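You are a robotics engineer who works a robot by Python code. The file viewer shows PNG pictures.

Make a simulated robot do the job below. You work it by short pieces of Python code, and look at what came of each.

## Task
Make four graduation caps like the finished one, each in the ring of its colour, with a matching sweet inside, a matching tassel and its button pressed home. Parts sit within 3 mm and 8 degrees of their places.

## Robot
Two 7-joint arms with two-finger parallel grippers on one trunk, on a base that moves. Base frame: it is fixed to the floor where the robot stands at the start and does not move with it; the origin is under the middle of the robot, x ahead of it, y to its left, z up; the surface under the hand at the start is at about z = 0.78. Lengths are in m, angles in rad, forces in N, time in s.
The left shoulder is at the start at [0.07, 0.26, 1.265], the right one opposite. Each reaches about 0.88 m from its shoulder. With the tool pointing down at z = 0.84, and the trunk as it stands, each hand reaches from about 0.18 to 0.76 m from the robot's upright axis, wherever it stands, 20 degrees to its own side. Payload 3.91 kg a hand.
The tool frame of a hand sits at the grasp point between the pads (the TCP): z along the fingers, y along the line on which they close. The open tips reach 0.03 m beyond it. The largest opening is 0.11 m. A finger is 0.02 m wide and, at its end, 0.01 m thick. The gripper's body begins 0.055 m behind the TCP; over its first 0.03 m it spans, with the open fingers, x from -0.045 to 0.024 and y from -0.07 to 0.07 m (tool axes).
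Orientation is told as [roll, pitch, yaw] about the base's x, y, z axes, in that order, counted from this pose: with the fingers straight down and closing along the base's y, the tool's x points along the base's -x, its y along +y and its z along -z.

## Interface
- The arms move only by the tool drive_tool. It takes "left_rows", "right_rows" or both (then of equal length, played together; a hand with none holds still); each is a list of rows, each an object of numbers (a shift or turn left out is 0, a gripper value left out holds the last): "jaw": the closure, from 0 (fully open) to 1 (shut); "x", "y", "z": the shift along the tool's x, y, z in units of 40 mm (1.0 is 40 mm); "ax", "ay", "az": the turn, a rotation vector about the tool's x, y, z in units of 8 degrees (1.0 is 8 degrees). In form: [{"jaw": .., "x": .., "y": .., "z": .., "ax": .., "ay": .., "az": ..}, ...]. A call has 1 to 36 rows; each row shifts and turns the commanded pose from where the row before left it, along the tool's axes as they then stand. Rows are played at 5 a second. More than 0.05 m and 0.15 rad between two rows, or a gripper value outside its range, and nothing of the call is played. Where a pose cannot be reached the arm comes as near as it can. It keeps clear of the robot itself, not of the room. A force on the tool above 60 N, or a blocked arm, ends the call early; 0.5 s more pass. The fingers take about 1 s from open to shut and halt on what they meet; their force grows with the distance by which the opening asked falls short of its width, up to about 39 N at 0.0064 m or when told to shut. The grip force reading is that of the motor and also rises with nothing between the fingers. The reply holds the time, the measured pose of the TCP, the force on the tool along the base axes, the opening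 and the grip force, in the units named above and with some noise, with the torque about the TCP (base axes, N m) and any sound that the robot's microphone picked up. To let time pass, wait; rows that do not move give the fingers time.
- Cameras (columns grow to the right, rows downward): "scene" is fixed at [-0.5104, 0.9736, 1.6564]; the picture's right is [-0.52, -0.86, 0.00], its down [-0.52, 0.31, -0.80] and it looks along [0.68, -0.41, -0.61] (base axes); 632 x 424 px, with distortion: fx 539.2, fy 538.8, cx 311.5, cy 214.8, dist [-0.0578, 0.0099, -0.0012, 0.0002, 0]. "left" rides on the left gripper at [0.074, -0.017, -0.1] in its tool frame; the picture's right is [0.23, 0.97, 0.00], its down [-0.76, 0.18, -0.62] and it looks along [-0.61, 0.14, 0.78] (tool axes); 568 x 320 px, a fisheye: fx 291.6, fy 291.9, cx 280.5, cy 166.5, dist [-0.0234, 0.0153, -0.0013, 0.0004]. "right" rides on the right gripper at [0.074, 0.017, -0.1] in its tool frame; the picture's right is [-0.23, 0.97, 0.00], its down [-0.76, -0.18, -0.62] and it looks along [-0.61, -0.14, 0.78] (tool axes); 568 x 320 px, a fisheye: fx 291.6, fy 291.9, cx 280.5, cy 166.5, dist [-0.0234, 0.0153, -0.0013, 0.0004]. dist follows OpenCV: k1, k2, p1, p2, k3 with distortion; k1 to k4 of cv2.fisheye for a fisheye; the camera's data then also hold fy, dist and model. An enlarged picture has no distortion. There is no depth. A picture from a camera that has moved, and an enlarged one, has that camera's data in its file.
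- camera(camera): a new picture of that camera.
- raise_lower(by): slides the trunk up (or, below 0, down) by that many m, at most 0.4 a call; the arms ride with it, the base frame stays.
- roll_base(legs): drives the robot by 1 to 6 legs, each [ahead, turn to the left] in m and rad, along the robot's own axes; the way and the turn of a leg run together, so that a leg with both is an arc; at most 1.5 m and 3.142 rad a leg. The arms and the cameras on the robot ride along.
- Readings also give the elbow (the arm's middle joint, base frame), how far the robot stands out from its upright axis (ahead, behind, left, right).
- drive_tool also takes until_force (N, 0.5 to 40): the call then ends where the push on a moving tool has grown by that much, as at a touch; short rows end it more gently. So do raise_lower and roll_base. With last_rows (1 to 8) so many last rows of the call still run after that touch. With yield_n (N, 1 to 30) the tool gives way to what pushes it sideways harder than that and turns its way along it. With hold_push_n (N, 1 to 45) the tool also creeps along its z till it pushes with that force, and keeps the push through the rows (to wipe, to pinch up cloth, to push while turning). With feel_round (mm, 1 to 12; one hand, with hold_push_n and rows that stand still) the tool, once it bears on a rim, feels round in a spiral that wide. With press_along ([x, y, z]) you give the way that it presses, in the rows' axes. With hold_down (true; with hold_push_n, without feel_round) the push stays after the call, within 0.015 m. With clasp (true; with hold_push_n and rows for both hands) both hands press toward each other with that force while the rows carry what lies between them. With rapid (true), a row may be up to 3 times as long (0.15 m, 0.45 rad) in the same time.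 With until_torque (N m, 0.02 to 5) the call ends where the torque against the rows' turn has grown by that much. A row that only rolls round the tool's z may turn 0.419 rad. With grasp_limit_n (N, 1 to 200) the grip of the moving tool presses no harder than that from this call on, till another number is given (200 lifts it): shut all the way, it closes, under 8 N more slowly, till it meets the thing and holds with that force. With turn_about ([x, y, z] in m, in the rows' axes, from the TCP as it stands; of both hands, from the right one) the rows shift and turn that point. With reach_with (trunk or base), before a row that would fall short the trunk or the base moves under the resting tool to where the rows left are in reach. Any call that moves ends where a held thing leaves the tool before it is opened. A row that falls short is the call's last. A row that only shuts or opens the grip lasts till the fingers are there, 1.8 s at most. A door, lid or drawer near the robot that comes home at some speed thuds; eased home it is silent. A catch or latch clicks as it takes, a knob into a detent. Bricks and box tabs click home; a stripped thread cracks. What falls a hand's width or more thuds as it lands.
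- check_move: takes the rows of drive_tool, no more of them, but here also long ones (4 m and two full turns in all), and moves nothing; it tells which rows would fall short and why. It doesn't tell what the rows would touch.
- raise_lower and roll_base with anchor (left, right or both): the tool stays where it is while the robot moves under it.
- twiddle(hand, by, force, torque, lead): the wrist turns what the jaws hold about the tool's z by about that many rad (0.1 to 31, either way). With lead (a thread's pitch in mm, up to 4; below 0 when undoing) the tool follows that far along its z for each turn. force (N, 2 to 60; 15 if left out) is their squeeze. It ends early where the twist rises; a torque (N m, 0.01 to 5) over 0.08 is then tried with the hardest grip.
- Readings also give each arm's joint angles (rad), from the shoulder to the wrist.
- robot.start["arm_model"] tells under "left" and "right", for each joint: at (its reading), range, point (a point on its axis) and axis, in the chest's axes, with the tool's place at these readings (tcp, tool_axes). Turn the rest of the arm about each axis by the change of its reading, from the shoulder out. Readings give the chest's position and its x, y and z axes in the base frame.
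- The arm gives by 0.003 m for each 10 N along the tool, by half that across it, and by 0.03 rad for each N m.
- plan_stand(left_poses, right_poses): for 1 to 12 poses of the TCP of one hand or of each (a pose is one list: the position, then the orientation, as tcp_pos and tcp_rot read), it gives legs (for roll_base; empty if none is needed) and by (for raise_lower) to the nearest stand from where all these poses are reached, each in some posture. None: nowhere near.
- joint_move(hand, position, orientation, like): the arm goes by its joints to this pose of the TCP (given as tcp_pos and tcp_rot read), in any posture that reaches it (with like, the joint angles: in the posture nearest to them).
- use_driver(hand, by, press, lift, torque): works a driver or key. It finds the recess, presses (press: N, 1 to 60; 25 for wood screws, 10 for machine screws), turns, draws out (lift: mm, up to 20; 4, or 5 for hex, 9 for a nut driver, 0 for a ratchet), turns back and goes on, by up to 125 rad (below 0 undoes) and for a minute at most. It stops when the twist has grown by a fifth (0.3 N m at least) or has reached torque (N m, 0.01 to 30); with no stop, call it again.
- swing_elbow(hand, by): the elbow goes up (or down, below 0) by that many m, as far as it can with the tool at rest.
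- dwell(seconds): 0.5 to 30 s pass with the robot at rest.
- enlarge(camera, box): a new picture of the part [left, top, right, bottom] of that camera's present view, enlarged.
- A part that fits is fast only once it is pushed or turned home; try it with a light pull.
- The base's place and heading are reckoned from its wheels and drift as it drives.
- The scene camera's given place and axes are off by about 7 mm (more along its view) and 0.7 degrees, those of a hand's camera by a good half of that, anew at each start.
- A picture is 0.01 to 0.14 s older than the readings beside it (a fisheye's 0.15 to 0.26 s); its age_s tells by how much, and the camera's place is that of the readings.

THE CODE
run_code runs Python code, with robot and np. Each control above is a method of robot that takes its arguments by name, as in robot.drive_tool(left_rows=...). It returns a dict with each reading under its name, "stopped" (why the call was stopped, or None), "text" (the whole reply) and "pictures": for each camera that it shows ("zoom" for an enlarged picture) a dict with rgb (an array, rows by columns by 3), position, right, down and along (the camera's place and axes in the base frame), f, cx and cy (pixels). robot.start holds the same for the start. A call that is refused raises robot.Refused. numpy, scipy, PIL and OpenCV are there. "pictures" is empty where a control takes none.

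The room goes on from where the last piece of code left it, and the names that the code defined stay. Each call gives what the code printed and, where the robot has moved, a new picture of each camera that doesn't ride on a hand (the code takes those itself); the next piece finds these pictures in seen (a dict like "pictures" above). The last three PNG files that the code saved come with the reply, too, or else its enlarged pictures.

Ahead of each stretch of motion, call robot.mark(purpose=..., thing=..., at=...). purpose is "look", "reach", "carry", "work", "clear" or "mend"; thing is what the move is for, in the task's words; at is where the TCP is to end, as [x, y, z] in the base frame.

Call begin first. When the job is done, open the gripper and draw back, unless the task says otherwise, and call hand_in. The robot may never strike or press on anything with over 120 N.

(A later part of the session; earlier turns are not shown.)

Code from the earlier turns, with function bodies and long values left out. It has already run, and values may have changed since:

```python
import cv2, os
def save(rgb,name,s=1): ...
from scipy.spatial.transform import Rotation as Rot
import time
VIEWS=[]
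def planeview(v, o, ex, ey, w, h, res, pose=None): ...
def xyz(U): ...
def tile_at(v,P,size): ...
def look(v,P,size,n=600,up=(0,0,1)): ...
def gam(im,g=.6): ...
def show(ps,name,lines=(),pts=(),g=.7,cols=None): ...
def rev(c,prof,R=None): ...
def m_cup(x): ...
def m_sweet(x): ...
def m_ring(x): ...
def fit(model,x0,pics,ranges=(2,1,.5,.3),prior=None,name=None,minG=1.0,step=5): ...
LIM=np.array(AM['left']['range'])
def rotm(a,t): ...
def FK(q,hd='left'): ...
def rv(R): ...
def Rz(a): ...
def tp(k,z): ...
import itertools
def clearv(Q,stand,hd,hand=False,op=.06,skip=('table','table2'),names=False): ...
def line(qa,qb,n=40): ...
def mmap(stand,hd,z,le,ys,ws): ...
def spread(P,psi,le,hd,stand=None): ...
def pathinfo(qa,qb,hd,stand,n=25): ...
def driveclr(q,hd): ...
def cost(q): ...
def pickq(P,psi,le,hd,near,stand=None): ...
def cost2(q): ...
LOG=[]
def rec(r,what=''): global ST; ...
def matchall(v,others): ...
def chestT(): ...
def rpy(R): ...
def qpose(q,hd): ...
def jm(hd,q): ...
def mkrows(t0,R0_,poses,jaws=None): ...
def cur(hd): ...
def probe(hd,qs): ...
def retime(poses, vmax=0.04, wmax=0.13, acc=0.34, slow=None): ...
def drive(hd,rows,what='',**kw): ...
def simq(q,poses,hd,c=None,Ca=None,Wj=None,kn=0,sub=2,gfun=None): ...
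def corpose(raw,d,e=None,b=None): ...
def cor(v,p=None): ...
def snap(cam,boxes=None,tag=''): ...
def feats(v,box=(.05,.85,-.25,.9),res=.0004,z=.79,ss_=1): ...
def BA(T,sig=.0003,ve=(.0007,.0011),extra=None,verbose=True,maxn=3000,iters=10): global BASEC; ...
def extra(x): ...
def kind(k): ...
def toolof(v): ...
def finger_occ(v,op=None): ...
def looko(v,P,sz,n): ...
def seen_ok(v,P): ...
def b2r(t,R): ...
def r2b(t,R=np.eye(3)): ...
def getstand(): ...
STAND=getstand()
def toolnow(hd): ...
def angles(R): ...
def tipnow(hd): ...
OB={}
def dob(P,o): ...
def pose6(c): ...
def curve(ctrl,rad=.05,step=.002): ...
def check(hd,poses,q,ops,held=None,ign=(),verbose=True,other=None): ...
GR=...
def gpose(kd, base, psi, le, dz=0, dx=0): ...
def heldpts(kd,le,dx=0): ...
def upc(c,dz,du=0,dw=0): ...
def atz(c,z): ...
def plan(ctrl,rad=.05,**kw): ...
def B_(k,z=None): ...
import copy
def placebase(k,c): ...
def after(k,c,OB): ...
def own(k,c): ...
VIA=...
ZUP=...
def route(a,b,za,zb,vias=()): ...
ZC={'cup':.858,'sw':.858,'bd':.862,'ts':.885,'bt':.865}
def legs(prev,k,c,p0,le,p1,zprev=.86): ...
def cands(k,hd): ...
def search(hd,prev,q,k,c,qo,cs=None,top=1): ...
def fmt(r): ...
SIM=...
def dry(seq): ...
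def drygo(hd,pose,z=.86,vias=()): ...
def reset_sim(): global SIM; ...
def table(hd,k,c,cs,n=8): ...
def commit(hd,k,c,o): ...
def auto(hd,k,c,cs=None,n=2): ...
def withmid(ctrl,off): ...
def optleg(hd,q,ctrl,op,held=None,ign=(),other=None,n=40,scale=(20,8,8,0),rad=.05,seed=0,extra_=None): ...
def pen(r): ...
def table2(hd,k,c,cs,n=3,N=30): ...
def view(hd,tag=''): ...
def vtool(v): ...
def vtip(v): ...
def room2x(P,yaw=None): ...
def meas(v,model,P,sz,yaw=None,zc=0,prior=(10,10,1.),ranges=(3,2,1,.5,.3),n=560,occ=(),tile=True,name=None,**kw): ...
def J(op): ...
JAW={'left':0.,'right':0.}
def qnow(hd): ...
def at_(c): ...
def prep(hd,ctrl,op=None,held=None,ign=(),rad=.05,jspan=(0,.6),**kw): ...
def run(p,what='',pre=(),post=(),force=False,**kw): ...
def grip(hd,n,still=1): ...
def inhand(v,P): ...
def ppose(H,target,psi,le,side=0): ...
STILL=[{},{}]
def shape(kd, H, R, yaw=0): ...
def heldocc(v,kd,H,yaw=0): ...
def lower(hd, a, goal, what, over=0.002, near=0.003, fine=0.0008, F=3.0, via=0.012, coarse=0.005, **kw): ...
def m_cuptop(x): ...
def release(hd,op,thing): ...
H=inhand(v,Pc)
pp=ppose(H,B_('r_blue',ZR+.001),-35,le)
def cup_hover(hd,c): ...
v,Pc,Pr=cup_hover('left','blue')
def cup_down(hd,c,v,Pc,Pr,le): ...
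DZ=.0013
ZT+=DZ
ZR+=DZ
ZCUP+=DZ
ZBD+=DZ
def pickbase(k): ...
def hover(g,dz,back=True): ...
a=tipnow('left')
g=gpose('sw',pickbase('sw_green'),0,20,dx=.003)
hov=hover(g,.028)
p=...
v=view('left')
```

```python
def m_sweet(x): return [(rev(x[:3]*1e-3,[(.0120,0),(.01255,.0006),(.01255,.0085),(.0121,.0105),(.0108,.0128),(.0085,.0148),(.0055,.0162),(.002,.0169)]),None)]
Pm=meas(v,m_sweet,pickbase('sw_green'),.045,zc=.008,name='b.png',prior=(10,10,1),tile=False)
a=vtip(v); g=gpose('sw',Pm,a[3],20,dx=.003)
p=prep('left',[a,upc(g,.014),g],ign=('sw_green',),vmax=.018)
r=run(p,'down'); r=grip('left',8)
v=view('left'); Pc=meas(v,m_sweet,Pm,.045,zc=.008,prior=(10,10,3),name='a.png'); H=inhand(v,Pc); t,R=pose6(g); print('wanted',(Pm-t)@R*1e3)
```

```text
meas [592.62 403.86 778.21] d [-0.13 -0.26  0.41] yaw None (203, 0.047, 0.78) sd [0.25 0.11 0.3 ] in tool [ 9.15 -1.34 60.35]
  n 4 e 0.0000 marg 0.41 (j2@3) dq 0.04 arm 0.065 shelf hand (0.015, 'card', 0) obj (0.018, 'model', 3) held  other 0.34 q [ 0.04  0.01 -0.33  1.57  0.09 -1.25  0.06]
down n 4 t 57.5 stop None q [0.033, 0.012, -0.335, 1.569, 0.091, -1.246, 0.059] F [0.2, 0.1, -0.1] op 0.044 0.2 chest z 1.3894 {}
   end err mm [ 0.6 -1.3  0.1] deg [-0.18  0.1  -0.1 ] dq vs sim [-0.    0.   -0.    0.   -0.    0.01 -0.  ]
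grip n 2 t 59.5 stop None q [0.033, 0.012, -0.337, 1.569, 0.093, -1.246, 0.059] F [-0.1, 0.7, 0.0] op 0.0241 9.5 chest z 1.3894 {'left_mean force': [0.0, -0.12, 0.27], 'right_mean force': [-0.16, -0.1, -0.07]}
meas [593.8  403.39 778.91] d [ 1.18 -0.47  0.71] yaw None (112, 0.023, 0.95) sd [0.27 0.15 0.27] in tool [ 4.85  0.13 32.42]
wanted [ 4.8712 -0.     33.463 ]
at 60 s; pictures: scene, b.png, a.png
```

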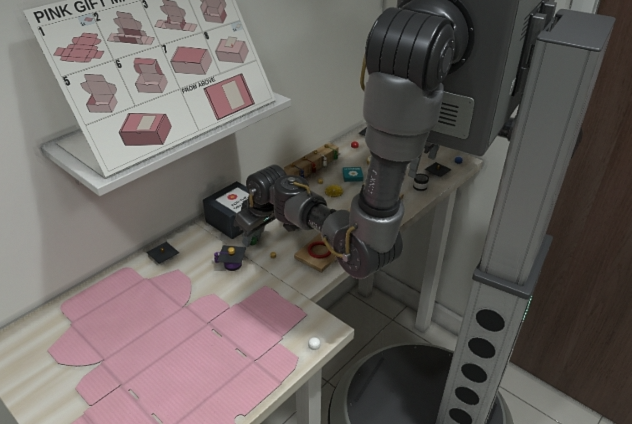

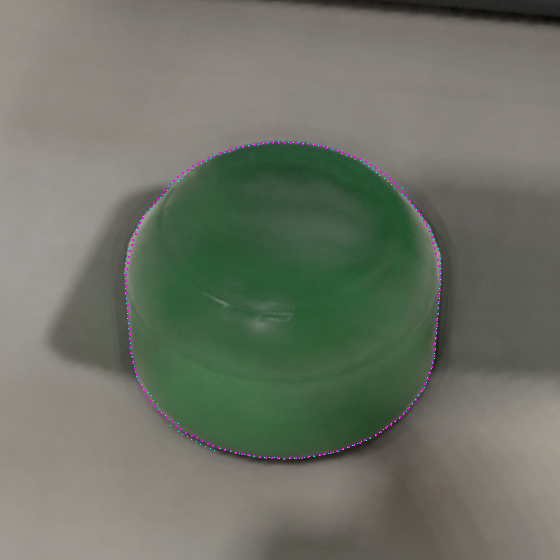

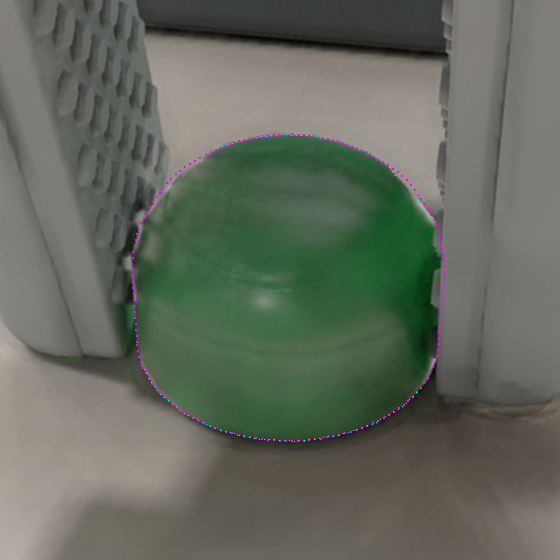

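```python
H=(H+(Pm-t)@R)/2
a=vtip(v); pp=ppose(H,B_('r_green',ZCUP),-20,20); hov=upc(pp,.014)
p=prep('left',[a,hover(a,.03)[:6],np.r_[.53,.36,.85,-3,20],atz(pp,.856),hov],held=heldpts('sw',20,.003),ign=own('sw_green','green'),rad=[0,.02,.05,.04,0],vmax=.035)
robot.mark(purpose='carry',thing='green sweet into the green cup',at=at_(pp))
r=run(p,'carry',post=STILL)
v0=VIEWS[7]; 
def m_cupd(x):
    c=x[:3]*1e-3
    return m_cup(x)+[(rev(c,[(.0213,x[3]*1e-3)]),lambda N,S,p:N[:,1]>.3),(rev(c,[(x[4]*1e-3,x[5]*1e-3)]),lambda N,S,p:N[:,1]<.2),(rev(c,[(x[4]*1e-3,x[6]*1e-3)]),lambda N,S,p:N[:,1]>.7),(rev(c,[(.0213,x[7]*1e-3)]),lambda N,S,p:N[:,1]>.3)]
P=np.array([.46887,.45266,.77798])
x,info=fit(m_cupd,np.r_[room2x(P),23.5,18,33,33,8],[looko(v0,xyz(P)+[0,0,.017],.06,700)],(1.5,1,.5,.3),name='b.png'); print(x,info)
v=view('left'); tile_at(v,xyz(B_('r_green',ZCUP-.005)),.08); show([look(v,xyz(B_('r_green',ZCUP-.005)),.08,600)],'a.png')
```

```text
n 11 e 0.0000 marg 0.41 (j2@0) dq 0.14 arm 0.060 shelf hand (0.016, 'card', 1) obj (0.029, 'model', 0) held (0.025, 'card', 2) other 0.15 q [ 0.15  0.27 -1.27  1.97  0.23 -1.5   0.53]
carry n 13 t 62.4 stop None q [0.178, 0.274, -1.318, 1.972, 0.246, -1.51, 0.56] F [0.1, 0.5, 0.1] op 0.0241 9.6 chest z 1.3894 {'left_mean force': [-0.1, -0.1, -0.41], 'right_mean force': [0.16, 0.12, 0.09]}
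   end err mm [-2.4 -0.9 -0.2] deg [-0.27 -0.12  0.51] dq vs sim [ 0.03  0.01 -0.05 -0.    0.01 -0.01  0.03]
[329.897  562.0605 777.9512  23.4363  18.0157  32.664   32.4998   7.2551] (839, 0.032, 0.9)
at 62 s; pictures: scene, b.png, a.png
```

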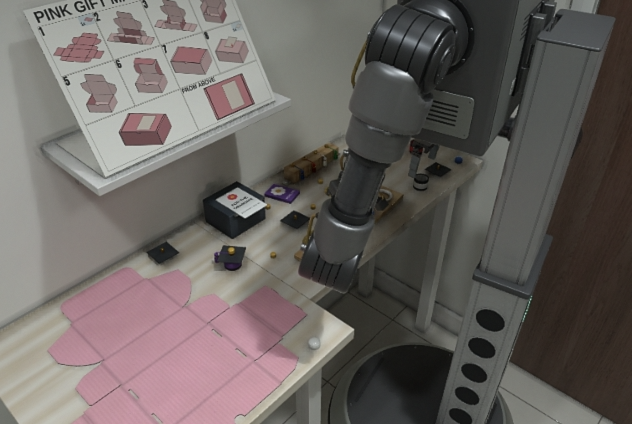

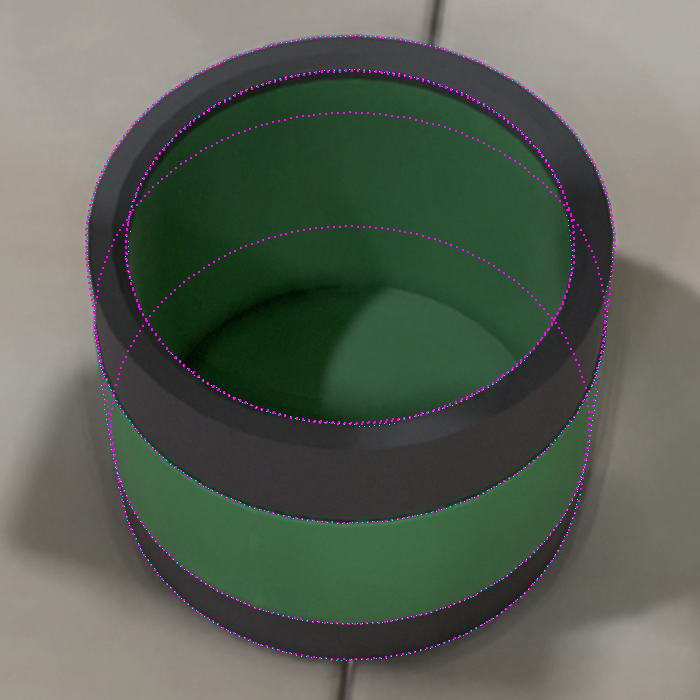

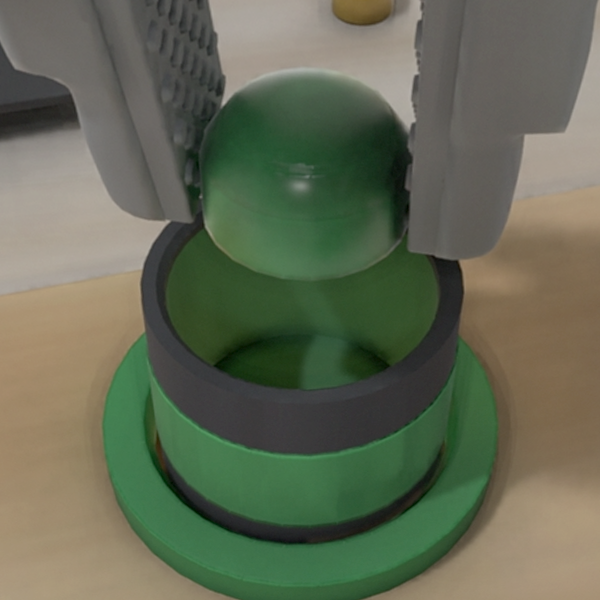

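```python
def m_cupin(x):
    c=x[:3]*1e-3
    return [(m_cup(x)[0][0],lambda N,S,p:N[:,1]<.3),(rev(c,[(.0213,.02344)]),lambda N,S,p:N[:,1]>.3),(rev(c,[(.018,.0326)]),lambda N,S,p:N[:,1]>.5),(rev(c,[(.0213,.00726)]),lambda N,S,p:N[:,1]>.6)]
def sweet_hover(hd,c,v=None):
    v=v or view(hd); t,R=vtool(v)
    Pk=meas(v,m_cupin,B_('r_'+c,ZR),.075,zc=.022,occ=heldocc(v,'sw',H),prior=(10,10,3)); i1=fit.ims[0]
    Pc=meas(v,m_sweet,t+R@H,.045,zc=.008,prior=(10,10,1),ranges=(1.5,1,.5,.3)); save(np.hstack([i1,fit.ims[0]]),'a.png')
    return v,Pc,Pk
v,Pc,Pk=sweet_hover('left','green',v)
def lowcorner(c):
    t,R=pose6(c); return min((t+R@np.array([x,0,.03]))[2] for x in (-.01,.01))
def sweet_drop(hd,c,v,Pc,Pk,gap=.0012):
    H=inhand(v,Pc); a=vtip(v); goal=ppose(H,Pk+[0,0,.0342],a[3],a[4],a[5]); goal[2]+=Pk[2]+.0342+gap-lowcorner(goal)
    print('down',((goal-a)[:3]*1e3).round(1))
    p=prep(hd,[a,upc(goal,.004),goal],ign=own('sw_'+c,c),vmax=.008)
    r=run(p,'lower',post=[{}])
    robot.mark(purpose='clear',thing=c+' sweet, let into its cup',at=at_(upc(goal,.02)))
    r=drive(hd,[{'jaw':J(.033)},{},{}],'let go'); JAW[hd]=J(.033)
    v=view(hd); P=xyz(Pk+[0,0,.02]); tile_at(v,P,.07); show([look(v,P,.07,600)],'b.png',g=.55); return v
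v=sweet_drop('left','green',v,Pc,Pk)
```

```text
meas [441.49 229.01 793.49] d [ 0.24 -0.29 -0.51] yaw None (290, 0.063, 0.83) sd [0.19 0.05 0.27] in tool [18.92  0.61 78.01]
meas [440.12 228.74 840.14] d [ 0.86 -0.11 -0.52] yaw None (121, 0.055, 0.85) sd [0.35 0.1  0.32] in tool [ 4.24  0.25 33.72]
down [  1.4   0.3 -12.8]
  n 4 e 0.0000 marg 0.50 (j6@0) dq 0.02 arm 0.106 self hand (0.15, 'card', 3) obj (0.035, 'tray', 3) held  other 0.15 q [ 0.15  0.27 -1.28  1.93  0.24 -1.47  0.54]
lower n 5 t 63.8 stop None q [0.159, 0.271, -1.297, 1.93, 0.241, -1.464, 0.546] F [0.4, 0.3, 0.1] op 0.0241 9.9 chest z 1.3894 {}
   end err mm [ 0.6 -0.4  0.8] deg [-0.11  0.13 -0.04] dq vs sim [ 0.01  0.   -0.01  0.    0.    0.    0.01]
let go n 3 t 64.8 stop None q [0.159, 0.271, -1.297, 1.93, 0.241, -1.464, 0.546] F [0.1, -0.1, 0.7] op 0.033 0.0 chest z 1.3894 {'left_mean force': [0.14, -0.12, 1.13], 'right_mean force': [0.15, 0.18, -0.33]}
at 65 s; pictures: scene, a.png, b.png
```

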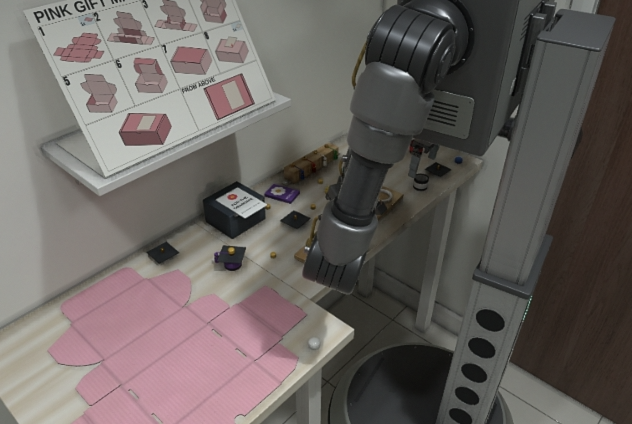

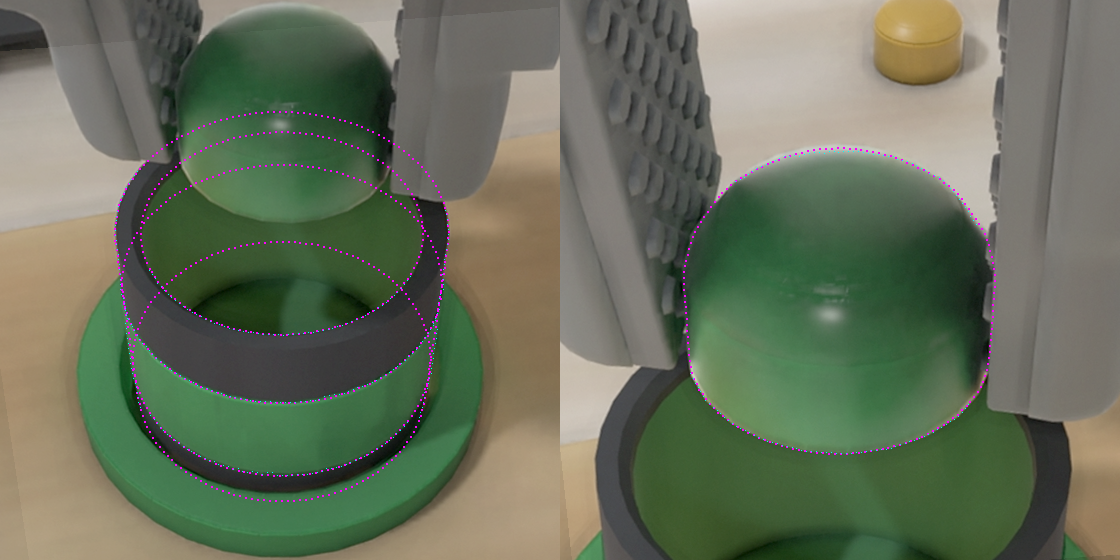

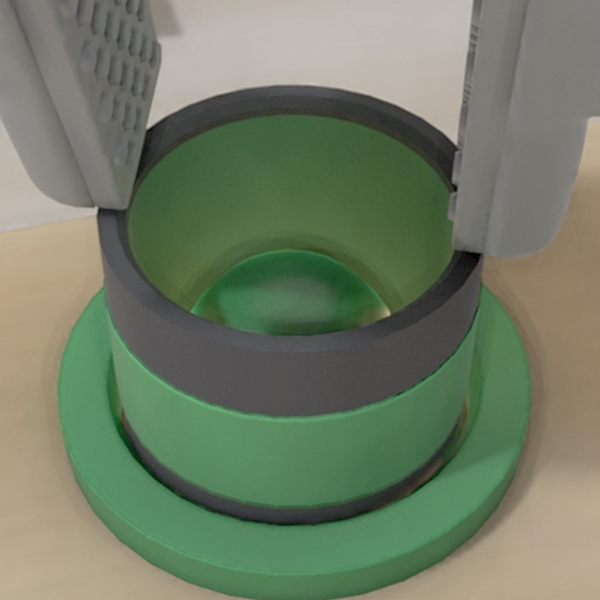

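```python
Pk2=meas(v,m_cupin,Pk,.075,zc=.022,prior=(10,10,3),tile=False); i1=fit.ims[0]
print('gap',(lowcorner(vtip(v))-Pk2[2]-.0342)*1e3)
def m_sweetin(x): return [(m_sweet(x)[0][0],lambda N,S,p:N[:,1]<-.55)]
Ps=meas(v,m_sweetin,Pk2+[0,0,.003],.06,zc=.02,prior=(10,10,.3),tile=False,ranges=(2,1,.5)); print((Ps-Pk2)*1e3); save(np.hstack([i1,fit.ims[0]]),'a.png')
for d in LOG[-8:]: print(d['what'],d['left_wrist_force'],d.get('left_mean force'),d['left_torque'])
t,R=toolof(v)
ims_=[]
for sg in (1,-1):
    tile_at(v,t+R@[.01,sg*.02,.028],.02)
    im=planeview(v,t+R@np.array([.01,sg*.0215-.012,.022]),R[:,1],R[:,2],.024,.014,.00005); im=gam(im,.6)
    cv2.line(im,(0,160),(480,160),(255,0,255),1); ims_.append(im)
save(np.hstack(ims_),'b.png')
```

```text
meas [441.17 229.83 795.26] d [-0.32  0.82  1.77] yaw None (317, 0.09, 0.69) sd [0.14 0.05 0.15] in tool [16.74 -0.04 64.63]
gap 0.6533762809506418
meas [441.31 230.   798.25] d [ 0.14  0.17 -0.02] yaw None (46, 0.085, 0.63) sd [0.34 0.14 0.3 ] in tool [15.66  0.19 61.85]
[0.1401 0.1719 2.9829]
set down [-0.4, 1.1, 0.7] None [0.02, -0.02, -0.03]
open [0.0, 1.5, -0.1] [-0.16, 0.26, 0.36] [-0.03, -0.05, -0.02]
reach [0.3, 0.0, 0.2] [-0.02, -0.23, -0.22] [0.01, 0.0, -0.04]
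down [0.2, 0.1, -0.1] None [0.0, -0.01, -0.04]
grip [-0.1, 0.7, 0.0] [0.0, -0.12, 0.27] [0.0, 0.05, 0.0]
carry [0.1, 0.5, 0.1] [-0.1, -0.1, -0.41] [-0.03, 0.01, 0.0]
lower [0.4, 0.3, 0.1] None [0.02, 0.02, 0.0]
let go [0.1, -0.1, 0.7] [0.14, -0.12, 1.13] [-0.03, 0.0, -0.02]
at 65 s; pictures: a.png, b.png
```

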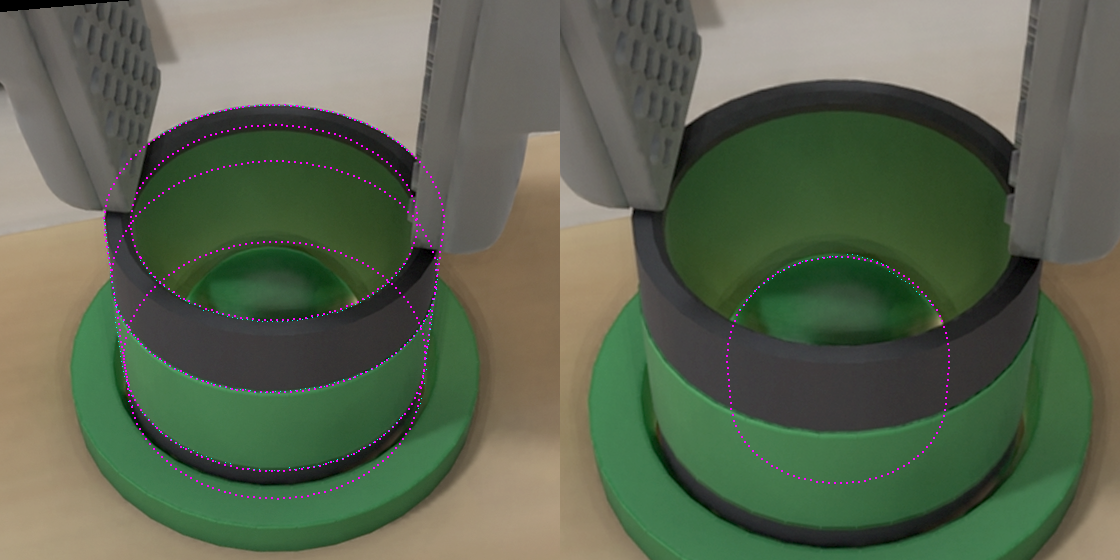

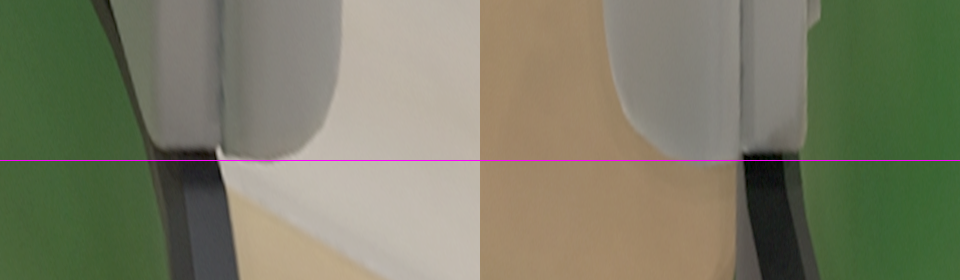

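```python
TIPB=.001
after('sw_green','green',OB)
def sync(pcl='x',pcr='x'):
    global SIM
    SIM={'left':[tipnow('left'),qnow('left'),pcl],'right':[tipnow('right'),qnow('right'),pcr]}
sync('green')
GR['sw'].update(zt=.0022)
SIM['right'][1]=pickq(tp('bd3',.82),7,15,'right',[.2,0,.5,1.4,0,-1.4,-.7])
OBs=copy.deepcopy(OB); after('cup_white','white',OB); after('cup_red','red',OB); after('bd4','red',OB); after('ts_red','red',OB)
ZUP['sw_white']=.835; ZC['sw']=.865
t0=time.time()
o=table2('left','sw_white','white',list(itertools.product((-60,-40,-20,0,30),(0,10,20),(-50,-25))),8,N=16); print(time.time()-t0)
OB.clear(); OB.update(OBs)
```

```text
l sw_white white 2.72 [-20  20 -50] [0. 0. 0. 0.] e0.000 m0.23 arm0.087 h0.152 o0.018 hl0.990 ot0.19 [-0.7  0.9 -0.5  2.  -0.1 -0.6  0.6] | [0. 0. 0. 0.] e0.000 m0.22 arm0.025 h0.173 o0.029 hl0.025 ot0.04 [ 0.1 -0.2 -1.2  1.5  0.1 -1.4  0.1]
l sw_white white 3.21 [-60  20 -50] [15.  2.  1.  0.] e0.000 m0.24 arm0.088 h0.152 o0.018 hl0.990 ot0.19 [-0.1  1.2 -1.1  2.  -0.2 -0.4  0.4] | [27. -3.  4.  0.] e0.000 m0.23 arm0.028 h0.176 o0.031 hl0.025 ot0.04 [ 0.2 -0.2 -1.2  1.5 -0.2 -1.4  0.4]
l sw_white white 3.40 [-20  20 -25] [0. 0. 0. 0.] e0.000 m0.23 arm0.087 h0.152 o0.018 hl0.990 ot0.19 [-0.7  0.9 -0.5  2.  -0.1 -0.6  0.6] | [-25.   0.   4.   0.] e0.000 m0.22 arm0.022 h0.178 o0.028 hl0.025 ot0.03 [ 0.3 -0.2 -1.5  1.5  0.2 -1.4  0.6]
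l sw_white white 3.69 [  0  20 -50] [-33.   1.   7.   0.] e0.000 m0.23 arm0.088 h0.152 o0.019 hl0.990 ot0.19 [-0.5  1.  -0.9  2.1  0.3 -0.8  0.8] | [-25.   0.   4.   0.] e0.000 m0.22 arm0.028 h0.171 o0.028 hl0.025 ot0.04 [ 0.2 -0.2 -1.2  1.5 -0.4 -1.4  0.5]
l sw_white white 3.71 [-40  20 -50] [ 56. -12.   6.   0.] e0.000 m0.22 arm0.084 h0.152 o0.015 hl0.990 ot0.19 [ 0.2  1.2 -1.6  2.   0.2 -0.5  0.6] | [11.  1.  2.  0.] e0.000 m0.23 arm0.027 h0.176 o0.029 hl0.025 ot0.04 [ 0.1 -0.2 -1.2  1.5 -0.1 -1.4  0.2]
l sw_white white 3.99 [-60  20 -25] [15.  2.  1.  0.] e0.000 m0.24 arm0.088 h0.152 o0.018 hl0.990 ot0.19 [-0.1  1.2 -1.1  2.  -0.2 -0.4  0.4] | [24. -2.  2.  0.] e0.000 m0.23 arm0.023 h0.184 o0.030 hl0.025 ot0.03 [ 0.3 -0.2 -1.4  1.5  0.  -1.4  0.8]
l sw_white white 4.29 [-40  20 -25] [ 56. -12.   6.   0.] e0.000 m0.22 arm0.084 h0.152 o0.015 hl0.990 ot0.19 [ 0.2  1.2 -1.6  2.   0.2 -0.5  0.6] | [-1.  1.  0.  0.] e0.000 m0.22 arm0.021 h0.181 o0.030 hl0.025 ot0.03 [ 0.3 -0.2 -1.4  1.5 -0.4 -1.4  1.2]
l sw_white white 4.30 [  0  20 -25] [-33.   1.   7.   0.] e0.000 m0.23 arm0.088 h0.152 o0.019 hl0.990 ot0.19 [-0.5  1.  -0.9  2.1  0.3 -0.8  0.8] | [-38.   3.   3.   0.] e0.000 m0.23 arm0.023 h0.179 o0.028 hl0.025 ot0.03 [ 0.3 -0.2 -1.4  1.5  0.1 -1.4  0.7]
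21.41420269012451
at 65 s; pictures: none, as the robot has not moved
```

```python
a=tipnow('left'); g=gpose('sw',pickbase('sw_white'),-20,20,dx=.003); hovLW=hover(g,.03)
p=prep('left',route(a,hovLW,.858,.84),op=.044,ign=own('sw_white','green'),rad=[0,.03,.05,0],jspan=(.2,.7),vmax=.035)
robot.mark(purpose='reach',thing='white sweet',at=at_(g))
r=run(p,'reach',post=STILL)
v=view('right'); print(vtip(v))
Pm=meas(v,m_cup,pickbase('cup_white'),.07,zc=.017,name='a.png',prior=(10,10,3))
sync('x','x')
o=table2('right','cup_white','white',list(itertools.product((-10,5,20),(0,7,15),(5,25))),5,N=10)
```

```text
n 14 e 0.0000 marg 0.22 (j4@8) dq 0.44 arm 0.086 self hand (0.152, 'shelf', 0) obj (0.045, 'tray', 0) held  other 0.15 q [-0.69  1.05 -0.55  2.13 -0.05 -0.68  0.66]
reach n 16 t 68.2 stop None q [-0.501, 1.152, -0.881, 2.131, 0.14, -0.677, 0.688] F [-0.5, 0.1, -0.2] op 0.0438 0.1 chest z 1.3894 {'left_mean force': [0.04, -0.32, 0.24], 'right_mean force': [-0.1, -0.03, -0.41]}
   end err mm [-1.5  0.1 -0.1] deg [0.13 0.06 0.2 ] dq vs sim [ 0.19  0.1  -0.33 -0.    0.19 -0.    0.03]
[ 0.4192 -0.0955  0.8457  5.4004  6.7145 -0.4215]
meas [418.13 -95.56 774.6 ] d [ 1.01  1.21 -3.2 ] yaw None (212, 0.086, 0.67) sd [0.26 0.08 0.38] in tool [  9.35   0.58 100.52]
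r cup_white white 0.68 [5 0 5] [0. 0. 0. 0.] e0.000 m0.21 arm0.072 h0.196 o0.034 hl0.990 ot0.37 [-0.5 -0.   0.1  2.1  0.5 -1.6 -0.5] | [0. 0. 0. 0.] e0.000 m0.19 arm0.079 h0.196 o0.039 hl0.046 ot0.37 [-0.3  0.2 -0.4  2.   0.2 -1.7  0.4]
r cup_white white 0.78 [ 5  0 25] [0. 0. 0. 0.] e0.000 m0.21 arm0.072 h0.196 o0.034 hl0.990 ot0.37 [-0.5 -0.   0.1  2.1  0.5 -1.6 -0.5] | [0. 0. 0. 0.] e0.000 m0.19 arm0.079 h0.196 o0.038 hl0.046 ot0.37 [-0.3  0.1 -0.4  2.   0.2 -1.7  0. ]
r cup_white white 0.82 [20  0 25] [0. 0. 0. 0.] e0.000 m0.21 arm0.072 h0.193 o0.035 hl0.990 ot0.37 [-0.5 -0.   0.1  2.1  0.4 -1.6 -0.7] | [0. 0. 0. 0.] e0.000 m0.19 arm0.078 h0.194 o0.038 hl0.046 ot0.37 [-0.3  0.2 -0.4  2.   0.2 -1.7  0. ]
r cup_white white 0.87 [-10   7   5] [0. 0. 0. 0.] e0.000 m0.21 arm0.047 h0.193 o0.034 hl0.990 ot0.37 [-0.5 -0.1  0.1  2.1  0.5 -1.4 -0.3] | [0. 0. 0. 0.] e0.000 m0.26 arm0.062 h0.193 o0.039 hl0.046 ot0.37 [-0.3  0.3 -0.5  2.1  0.2 -1.6  0.5]
r cup_white white 0.91 [-10   0   5] [0. 0. 0. 0.] e0.000 m0.21 arm0.073 h0.191 o0.034 hl0.990 ot0.37 [-0.5 -0.   0.1  2.1  0.5 -1.6 -0.2] | [0. 0. 0. 0.] e0.000 m0.19 arm0.080 h0.191 o0.039 hl0.046 ot0.37 [-0.3  0.2 -0.4  2.   0.2 -1.7  0.4]
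at 68 s; pictures: scene, a.png
```

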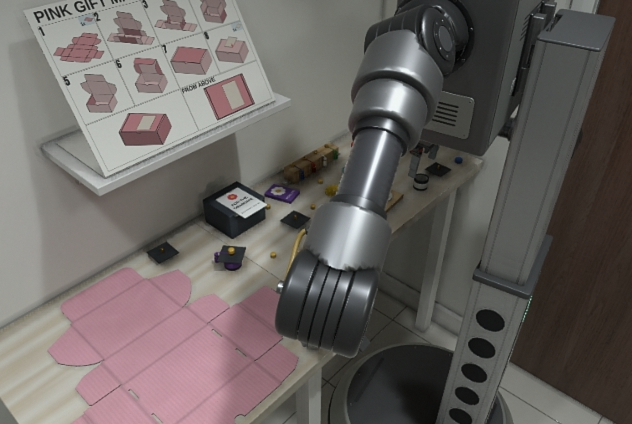

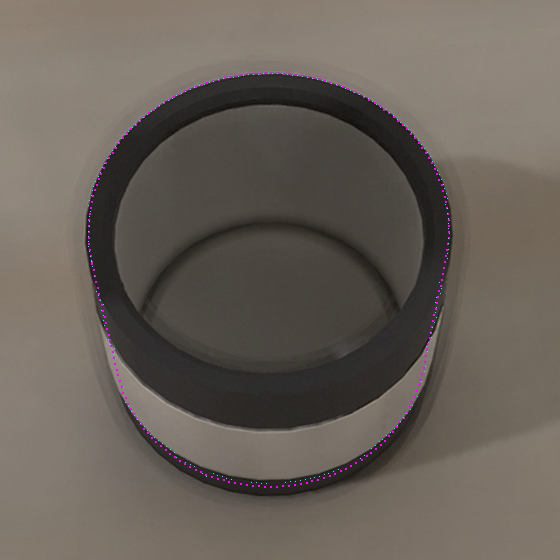

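```python
def m_cupf(x):
    c=x[:3]*1e-3
    return [(m_cup(x)[0][0],None),(rev(c,[(.0213,.02344)]),lambda N,S,p:N[:,1]>.3),(rev(c,[(.018,.0326)]),lambda N,S,p:N[:,1]>.5),(rev(c,[(.0213,.00726)]),lambda N,S,p:N[:,1]>.5)]
Pm=meas(v,m_cupf,pickbase('cup_white')+[.0005,.0012,-.0005],.07,zc=.017,name='a.png',prior=(10,10,3),ranges=(1.5,1,.5,.3),tile=False)
def rows2poses(q,hd,rows):
    t,R,_,_=FK(q,hd); out=[]
    for w_ in rows:
        t=t+R@np.array([w_.get(k,0) for k in 'xyz'])*.04; R=R@Rot.from_rotvec(np.array([w_.get(k,0) for k in('ax','ay','az')])*np.deg2rad(8)).as_matrix(); out.append((t,R))
    return out
def dens(q,hd,poses,n):
    t0_,R0_,_,_=FK(q,hd); out=[]
    for t,R in poses:
        r_=rv(R0_.T@R); a_=np.linalg.norm(r_)
        for s in np.arange(1,n+1)/n: out.append((t0_+(t-t0_)*s,R0_@rotm(r_/max(a_,1e-12),a_*s)))
        t0_,R0_=t,R
    return out
def simq2(q,poses,hd,n=2,Wj=np.ones(7),rw=.3,lam=1e-5,its=4,kl=0,zone=.4):
    q=np.array(q,float); out=[]
    for i,(t,R) in enumerate(dens(q,hd,poses,n)):
        for k in range(its):
            tt,RR,P,A=FK(q,hd); e=np.r_[t-tt,rw*rv(R@RR.T)]; Jm=np.vstack([np.cross(A,tt-P).T,rw*A.T]); w=1/Wj
            Ji=(w[:,None]*Jm.T)@np.linalg.inv(Jm@(w[:,None]*Jm.T)+lam*np.eye(6)); dq=Ji@e
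            if kl and k==0: dq+=kl*(np.eye(7)-Ji@Jm)@(np.maximum(0,zone-(q-LIM[:,0]))-np.maximum(0,zone-(LIM[:,1]-q)))
            q=np.clip(q+dq,LIM[:,0],LIM[:,1])
        if (i+1)%n==0: out.append(q.copy())
    return np.array(out)
DATA=[(d['hd'],d['qa'],rows2poses(d['qa'],d['hd'],d['rows']),np.array(d[d['hd']+'_joint angles'])) for d in LOG if 'rows' in d and len(d['rows'])>9 and not d['stopped']]
def errs(**kw): return np.array([np.linalg.norm(simq2(qa,ps,hd,**kw)[-1]-qe) for hd,qa,ps,qe in DATA]).round(3)
for kw in (dict(n=1),dict(n=2),dict(n=4,its=2),dict(n=8,its=2),dict(n=4,its=2,kl=.02),dict(n=4,its=2,kl=.05),dict(n=4,its=2,kl=.02,zone=.6),dict(n=2,its=12,lam=1e-3),dict(n=2,its=12,lam=1e-2)): print(kw,errs(**kw))
```

```text
meas [415.71 -95.31 777.93] d [-1.9   0.25  0.63] yaw None (473, 0.046, 0.91) sd [0.07 0.03 0.15] in tool [11.32  1.03 96.93]
{'n': 1} [0.08  0.031 0.038 0.065 0.099 0.041 0.034 0.102]
{'n': 2} [0.082 0.035 0.019 0.036 0.08  0.03  0.027 0.102]
{'n': 4, 'its': 2} [0.083 0.036 0.012 0.02  0.073 0.028 0.026 0.136]
{'n': 8, 'its': 2} [0.083 0.037 0.011 0.012 0.07  0.027 0.026 0.16 ]
{'n': 4, 'its': 2, 'kl': 0.02} [0.051 0.033 0.012 0.02  0.07  0.028 0.026 0.136]
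{'n': 4, 'its': 2, 'kl': 0.05} [0.039 0.028 0.012 0.02  0.066 0.028 0.026 0.136]
{'n': 4, 'its': 2, 'kl': 0.02, 'zone': 0.6} [0.084 0.047 0.012 0.004 0.041 0.026 0.028 0.135]
{'n': 2, 'its': 12, 'lam': 0.001} [0.082 0.035 0.012 0.004 0.07  0.028 0.026 0.487]
{'n': 2, 'its': 12, 'lam': 0.01} [0.082 0.036 0.014 0.044 0.077 0.026 0.03  0.615]
at 68 s; pictures: a.png
```

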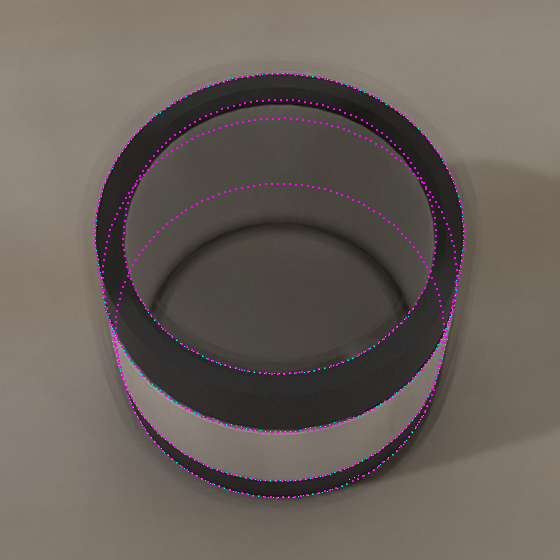

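```python
def simq(q,poses,hd,c=None,Ca=None,n=3,its=2):
    if c is None: c,Ca=chestT()
    q=np.array(q,float); out=[];errs=[]
    for i,(t,R) in enumerate(dens(q,hd,[(Ca.T@(t-c),Ca.T@R) for t,R in poses],n)):
        for k in range(its+((i+1)%n==0)):
            tt,RR,P,A=FK(q,hd); e=np.r_[t-tt,.3*rv(R@RR.T)]; Jm=np.vstack([np.cross(A,tt-P).T,.3*A.T]); w=np.ones(7)
            for _ in range(3):
                Ji=(w[:,None]*Jm.T)@np.linalg.inv(Jm@(w[:,None]*Jm.T)+1e-5*np.eye(6)); dq=Ji@e
                if k==0: dq+=.04*(np.eye(7)-Ji@Jm)@(w*(np.maximum(0,.4-(q-LIM[:,0]))-np.maximum(0,.4-(LIM[:,1]-q))))
                hit=(q+dq<LIM[:,0])|(q+dq>LIM[:,1])
                if not (hit&(w>1e-4)).any(): break
                w[hit]=1e-6
            m=np.abs(dq).max(); q=np.clip(q+dq*min(1,.4/max(m,1e-9)),LIM[:,0],LIM[:,1])
        if (i+1)%n==0:
            tt,RR,P,A=FK(q,hd); out.append(q.copy()); errs.append(np.linalg.norm(np.r_[t-tt,.3*rv(R@RR.T)]))
    return np.array(out),np.array(errs)
def robust(hd,ctrl,rad=.05,**kw):
    poses=plan(ctrl,rad,**kw); q=qnow(hd); tt,RR,P,A=FK(q,hd); nv=np.linalg.svd(np.vstack([np.cross(A,tt-P).T,.3*A.T]))[2][-1]; out=[]
    for s,n in ((0,1),(.08,3),(-.08,3)):
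        Q,e=simq(q+s*nv,poses,hd,np.array(STAND)[[0,1,3]],Rz(STAND[2]),n=n); d=clearv(Q,STAND,hd,names=True); d.pop('self'); k=min(d,key=lambda k:d[k].min()); out.append((k,round(float(d[k].min()),3),Q[-1].round(1)))
    print('  robust',out); return min(o[1] for o in out)
a=vtip(v); g=gpose('cup',Pm,5,3)
p=prep('right',[a,upc(g,.02),g],op=.06,ign=('cup_white',),vmax=.022)
robot.mark(purpose='reach',thing='white cup of a graduation cap',at=at_(g))
r=run(p,'down'); r=grip('right',12)
v=view('right'); Pc=meas(v,m_cupf,Pm,.07,zc=.017,prior=(10,10,10),name='b.png',ranges=(1.5,1,.5,.3)); H=inhand(v,Pc); t,R=pose6(g); print('wanted',(Pm-t)@R*1e3); a=vtip(v)
pp=ppose(H,B_('r_white',ZR),8,3); hov=upc(pp,.022)
p=prep('right',route(a,hov,.84,.842),held=heldpts('cup',3),ign=own('cup_white','white'),vmax=.035)
robot.mark(purpose='carry',thing='white cup into the white ring',at=at_(pp))
r=run(p,'carry',post=STILL)
def cup_hover(hd,c):
    v=view(hd); t,R=vtool(v)
    Pc=meas(v,m_cupf,t+R@H,.07,zc=.017,prior=(10,10,10),ranges=(1.5,1,.5,.3)); i1=fit.ims[0]
    Pr=meas(v,m_ring,B_('r_'+c,.7998),.085,occ=heldocc(v,'cup',H),prior=(10,10,2)); save(np.hstack([i1,fit.ims[0]]),'a.png')
    return v,Pc,Pr
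v,Pc,Pr=cup_hover('right','white')
```

```text
n 5 e 0.0000 marg 0.25 (j4@0) dq 0.06 arm 0.057 self hand (0.196, 'rightwall', 0) obj (0.036, 'tray', 2) held  other 0.37 q [-0.51 -0.1   0.12  2.11  0.5  -1.52 -0.56]
down n 5 t 69.5 stop None q [-0.513, -0.115, 0.14, 2.108, 0.497, -1.522, -0.581] F [0.1, 0.7, 0.6] op 0.0603 0.0 chest z 1.3894 {}
   end err mm [0.9 0.5 1.1] deg [0.1  0.07 0.28] dq vs sim [ 0.   -0.02  0.02  0.   -0.    0.   -0.03]
grip n 2 t 71.5 stop None q [-0.515, -0.113, 0.138, 2.108, 0.497, -1.522, -0.578] F [0.6, -0.6, 0.4] op 0.0411 11.3 chest z 1.3894 {'left_mean force': [0.15, 0.06, 0.26], 'right_mean force': [-0.05, -0.14, 0.04]}
meas [415.98 -95.87 778.75] d [ 0.27 -0.56  0.82] yaw None (392, 0.037, 0.94) sd [0.07 0.04 0.12] in tool [ 1.32 -0.19 49.43]
wanted [ 1.4131  0.     49.9534]
  n 8 e 0.0000 marg 0.27 (j6@6) dq 0.23 arm 0.062 self hand (0.196, 'rightwall', 0) obj (0.045, 'Cblue', 7) held (0.048, 'r_blue', 7) other 0.37 q [-0.28  0.22 -0.47  2.12  0.19 -1.73  0.38]
carry n 10 t 73.6 stop None q [-0.278, 0.22, -0.48, 2.117, 0.18, -1.731, 0.393] F [0.7, 0.7, 0.2] op 0.0411 11.3 chest z 1.3894 {'left_mean force': [-0.32, 0.24, 0.19], 'right_mean force': [0.25, -0.15, -0.31]}
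   end err mm [ 0.4  0.1 -0.1] deg [-0.07 -0.07 -0.26] dq vs sim [ 0.    0.   -0.01 -0.   -0.01 -0.    0.02]
meas [458.95  36.28 815.09] d [ 0.15  0.18 -0.13] yaw None (396, 0.049, 0.86) sd [0.07 0.04 0.12] in tool [ 1.16 -0.03 49.56]
meas [458.82  36.12 801.8 ] d [ 0.97 -1.26  2.  ] yaw None (163, 0.111, 0.56) sd [0.2  0.09 0.62] in tool [ 1.99 -0.1  62.83]
at 74 s; pictures: scene, b.png, a.png
```

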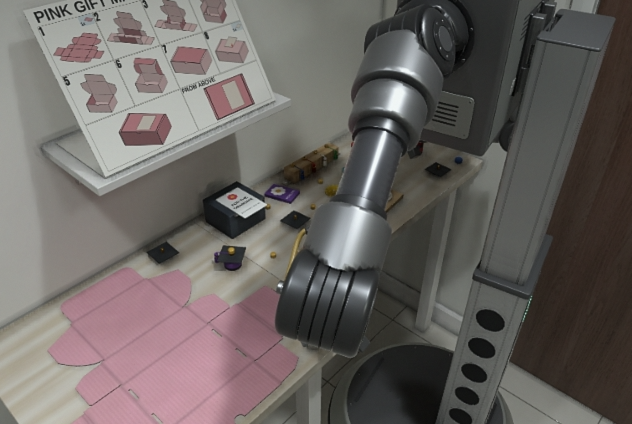

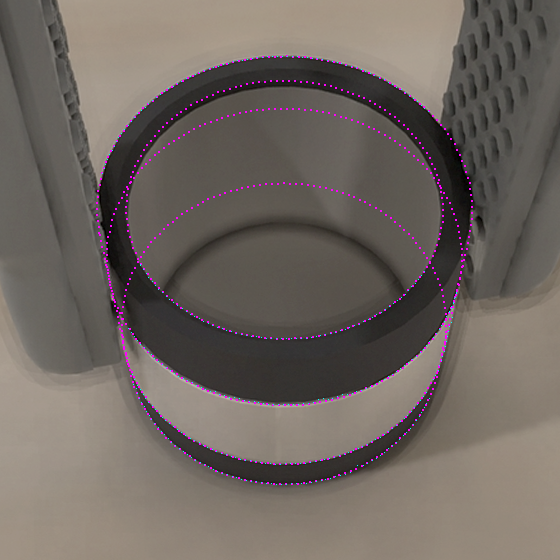

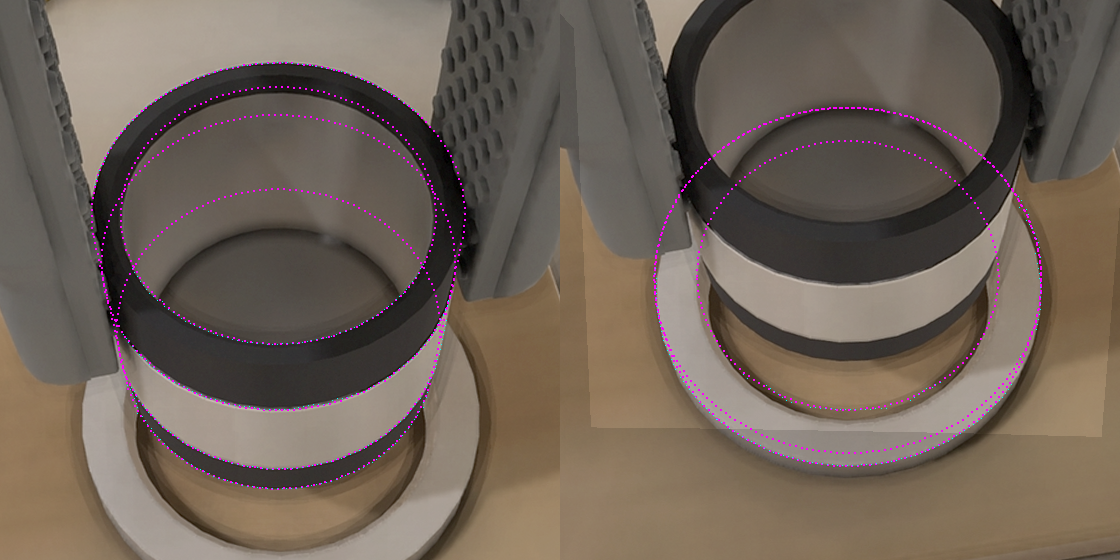

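```python
def m_ringtop(x):
    c=x[:3]*1e-3; return [(rev(c,[(.0291,0)]),None),(rev(c,[(.0227,0)]),lambda N,S,p:N[:,1]>.75)]
Pr=meas(v,m_ringtop,np.array([.458,.0363,.8]),.085,occ=heldocc(v,'cup',H),prior=(10,10,2),ranges=(1.2,.8,.5,.3),tile=False,name='a.png')
```

```text
meas [457.56  36.1  799.92] d [-0.44 -0.2  -0.08] yaw None (184, 0.05, 0.76) sd [0.1  0.04 0.3 ] in tool [ 3.34  0.06 64.64]
at 74 s; pictures: a.png
```

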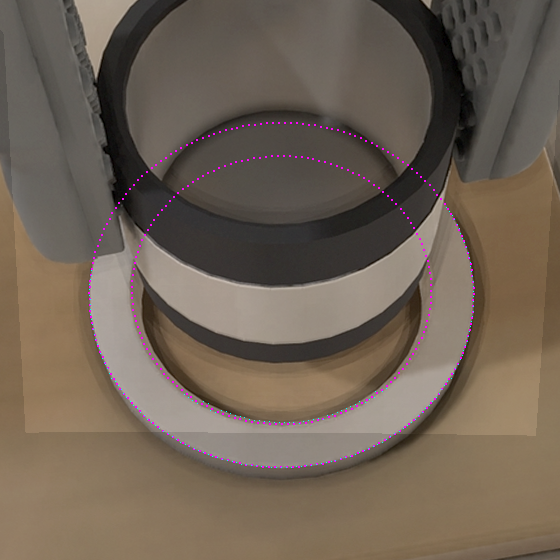

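```python
def cup_down(hd,c,v,Pc,Pr):
    H=inhand(v,Pc); a=vtip(v); goal=ppose(H,Pr-[0,0,.0056],a[3],a[4],a[5])
    r=lower(hd,a,goal,'set down',over=.003)
    v=view(hd); t,R=vtool(v)
    Pr2=meas(v,m_ringtop,t+R@H+[0,0,.0056],.085,occ=heldocc(v,'cup',H),prior=(10,10,3),ranges=(1.2,.8,.5,.3),name='b.png')
    d=(t+R@H-Pr2)*1e3; print('cup-ring',d.round(2)); return d
d=cup_down('right','white',v,Pc,Pr)
after('cup_white','white',OB); sync('x','white'); ZUP['cup_red']=.84; ZC['cup']=.868
VIA['cup_red']=[(.52,-.08,.868)]
o=table2('right','cup_red','red',list(itertools.product((-20,0,15),(10,20),(30,50))),5,N=10)
```

```text
set down n 12 t 76.1 stop stopped in row 10 (right hand): the force on the tool changed by as much as was asked; the commanded pose now lies on the row's line, as far along as the tool got q [-0.291, 0.208, -0.471, 2.054, 0.185, -1.662, 0.374] F [0.2, 1.0, 0.6] op 0.0411 11.0 chest z 1.3893 {'stopped in row 10 (right hand)': "the force on the tool changed by as much as was asked; the commanded pose now lies on the row's line, as far along as the tool got"}
   moved [ -1.7   0.3 -20.1] wanted [ -1.4  -0.2 -20.8]
meas [457.    36.27 801.4 ] d [ 0.28 -0.75  0.07] yaw None (110, 0.032, 0.95) sd [0.16 0.05 0.46] in tool [ 0.69 -0.83 43.91]
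cup-ring [-0.28  0.75 -5.67]
r cup_red red 1.88 [15 10 30] [0. 0. 0. 0.] e0.000 m0.21 arm0.047 h0.027 o0.032 hl0.990 ot0.37 [ 0.1 -0.1  0.9  1.8  0.6 -1.6 -1.5] | [0. 0. 0. 0.] e0.000 m0.23 arm0.045 h0.027 o0.038 hl0.020 ot0.15 [ 0.2 -0.1 -1.1  1.5 -0.  -1.6  0.9]
r cup_red red 1.93 [ 0 10 30] [0. 0. 0. 0.] e0.000 m0.21 arm0.056 h0.036 o0.032 hl0.990 ot0.37 [ 0.  -0.1  0.8  1.8  0.6 -1.6 -1.3] | [0. 0. 0. 0.] e0.000 m0.23 arm0.045 h0.036 o0.038 hl0.020 ot0.15 [ 0.2 -0.1 -1.1  1.5 -0.1 -1.6  0.9]
r cup_red red 1.93 [15 10 50] [0. 0. 0. 0.] e0.000 m0.21 arm0.047 h0.027 o0.032 hl0.990 ot0.37 [ 0.1 -0.1  0.9  1.8  0.6 -1.6 -1.5] | [0. 0. 0. 0.] e0.000 m0.25 arm0.046 h0.027 o0.038 hl0.020 ot0.15 [ 0.1 -0.1 -1.1  1.6 -0.1 -1.5  0.4]
r cup_red red 1.98 [ 0 10 50] [0. 0. 0. 0.] e0.000 m0.21 arm0.056 h0.036 o0.032 hl0.990 ot0.37 [ 0.  -0.1  0.8  1.8  0.6 -1.6 -1.3] | [0. 0. 0. 0.] e0.000 m0.26 arm0.046 h0.036 o0.038 hl0.020 ot0.15 [ 0.1 -0.1 -1.1  1.6 -0.1 -1.5  0.5]
r cup_red red 2.08 [-20  10  30] [0. 0. 0. 0.] e0.000 m0.21 arm0.067 h0.030 o0.032 hl0.990 ot0.37 [-0.  -0.1  0.7  1.8  0.6 -1.5 -0.8] | [0. 0. 0. 0.] e0.000 m0.22 arm0.045 h0.031 o0.038 hl0.020 ot0.15 [ 0.2 -0.1 -1.1  1.5 -0.1 -1.6  0.9]
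at 76 s; pictures: scene, b.png
```

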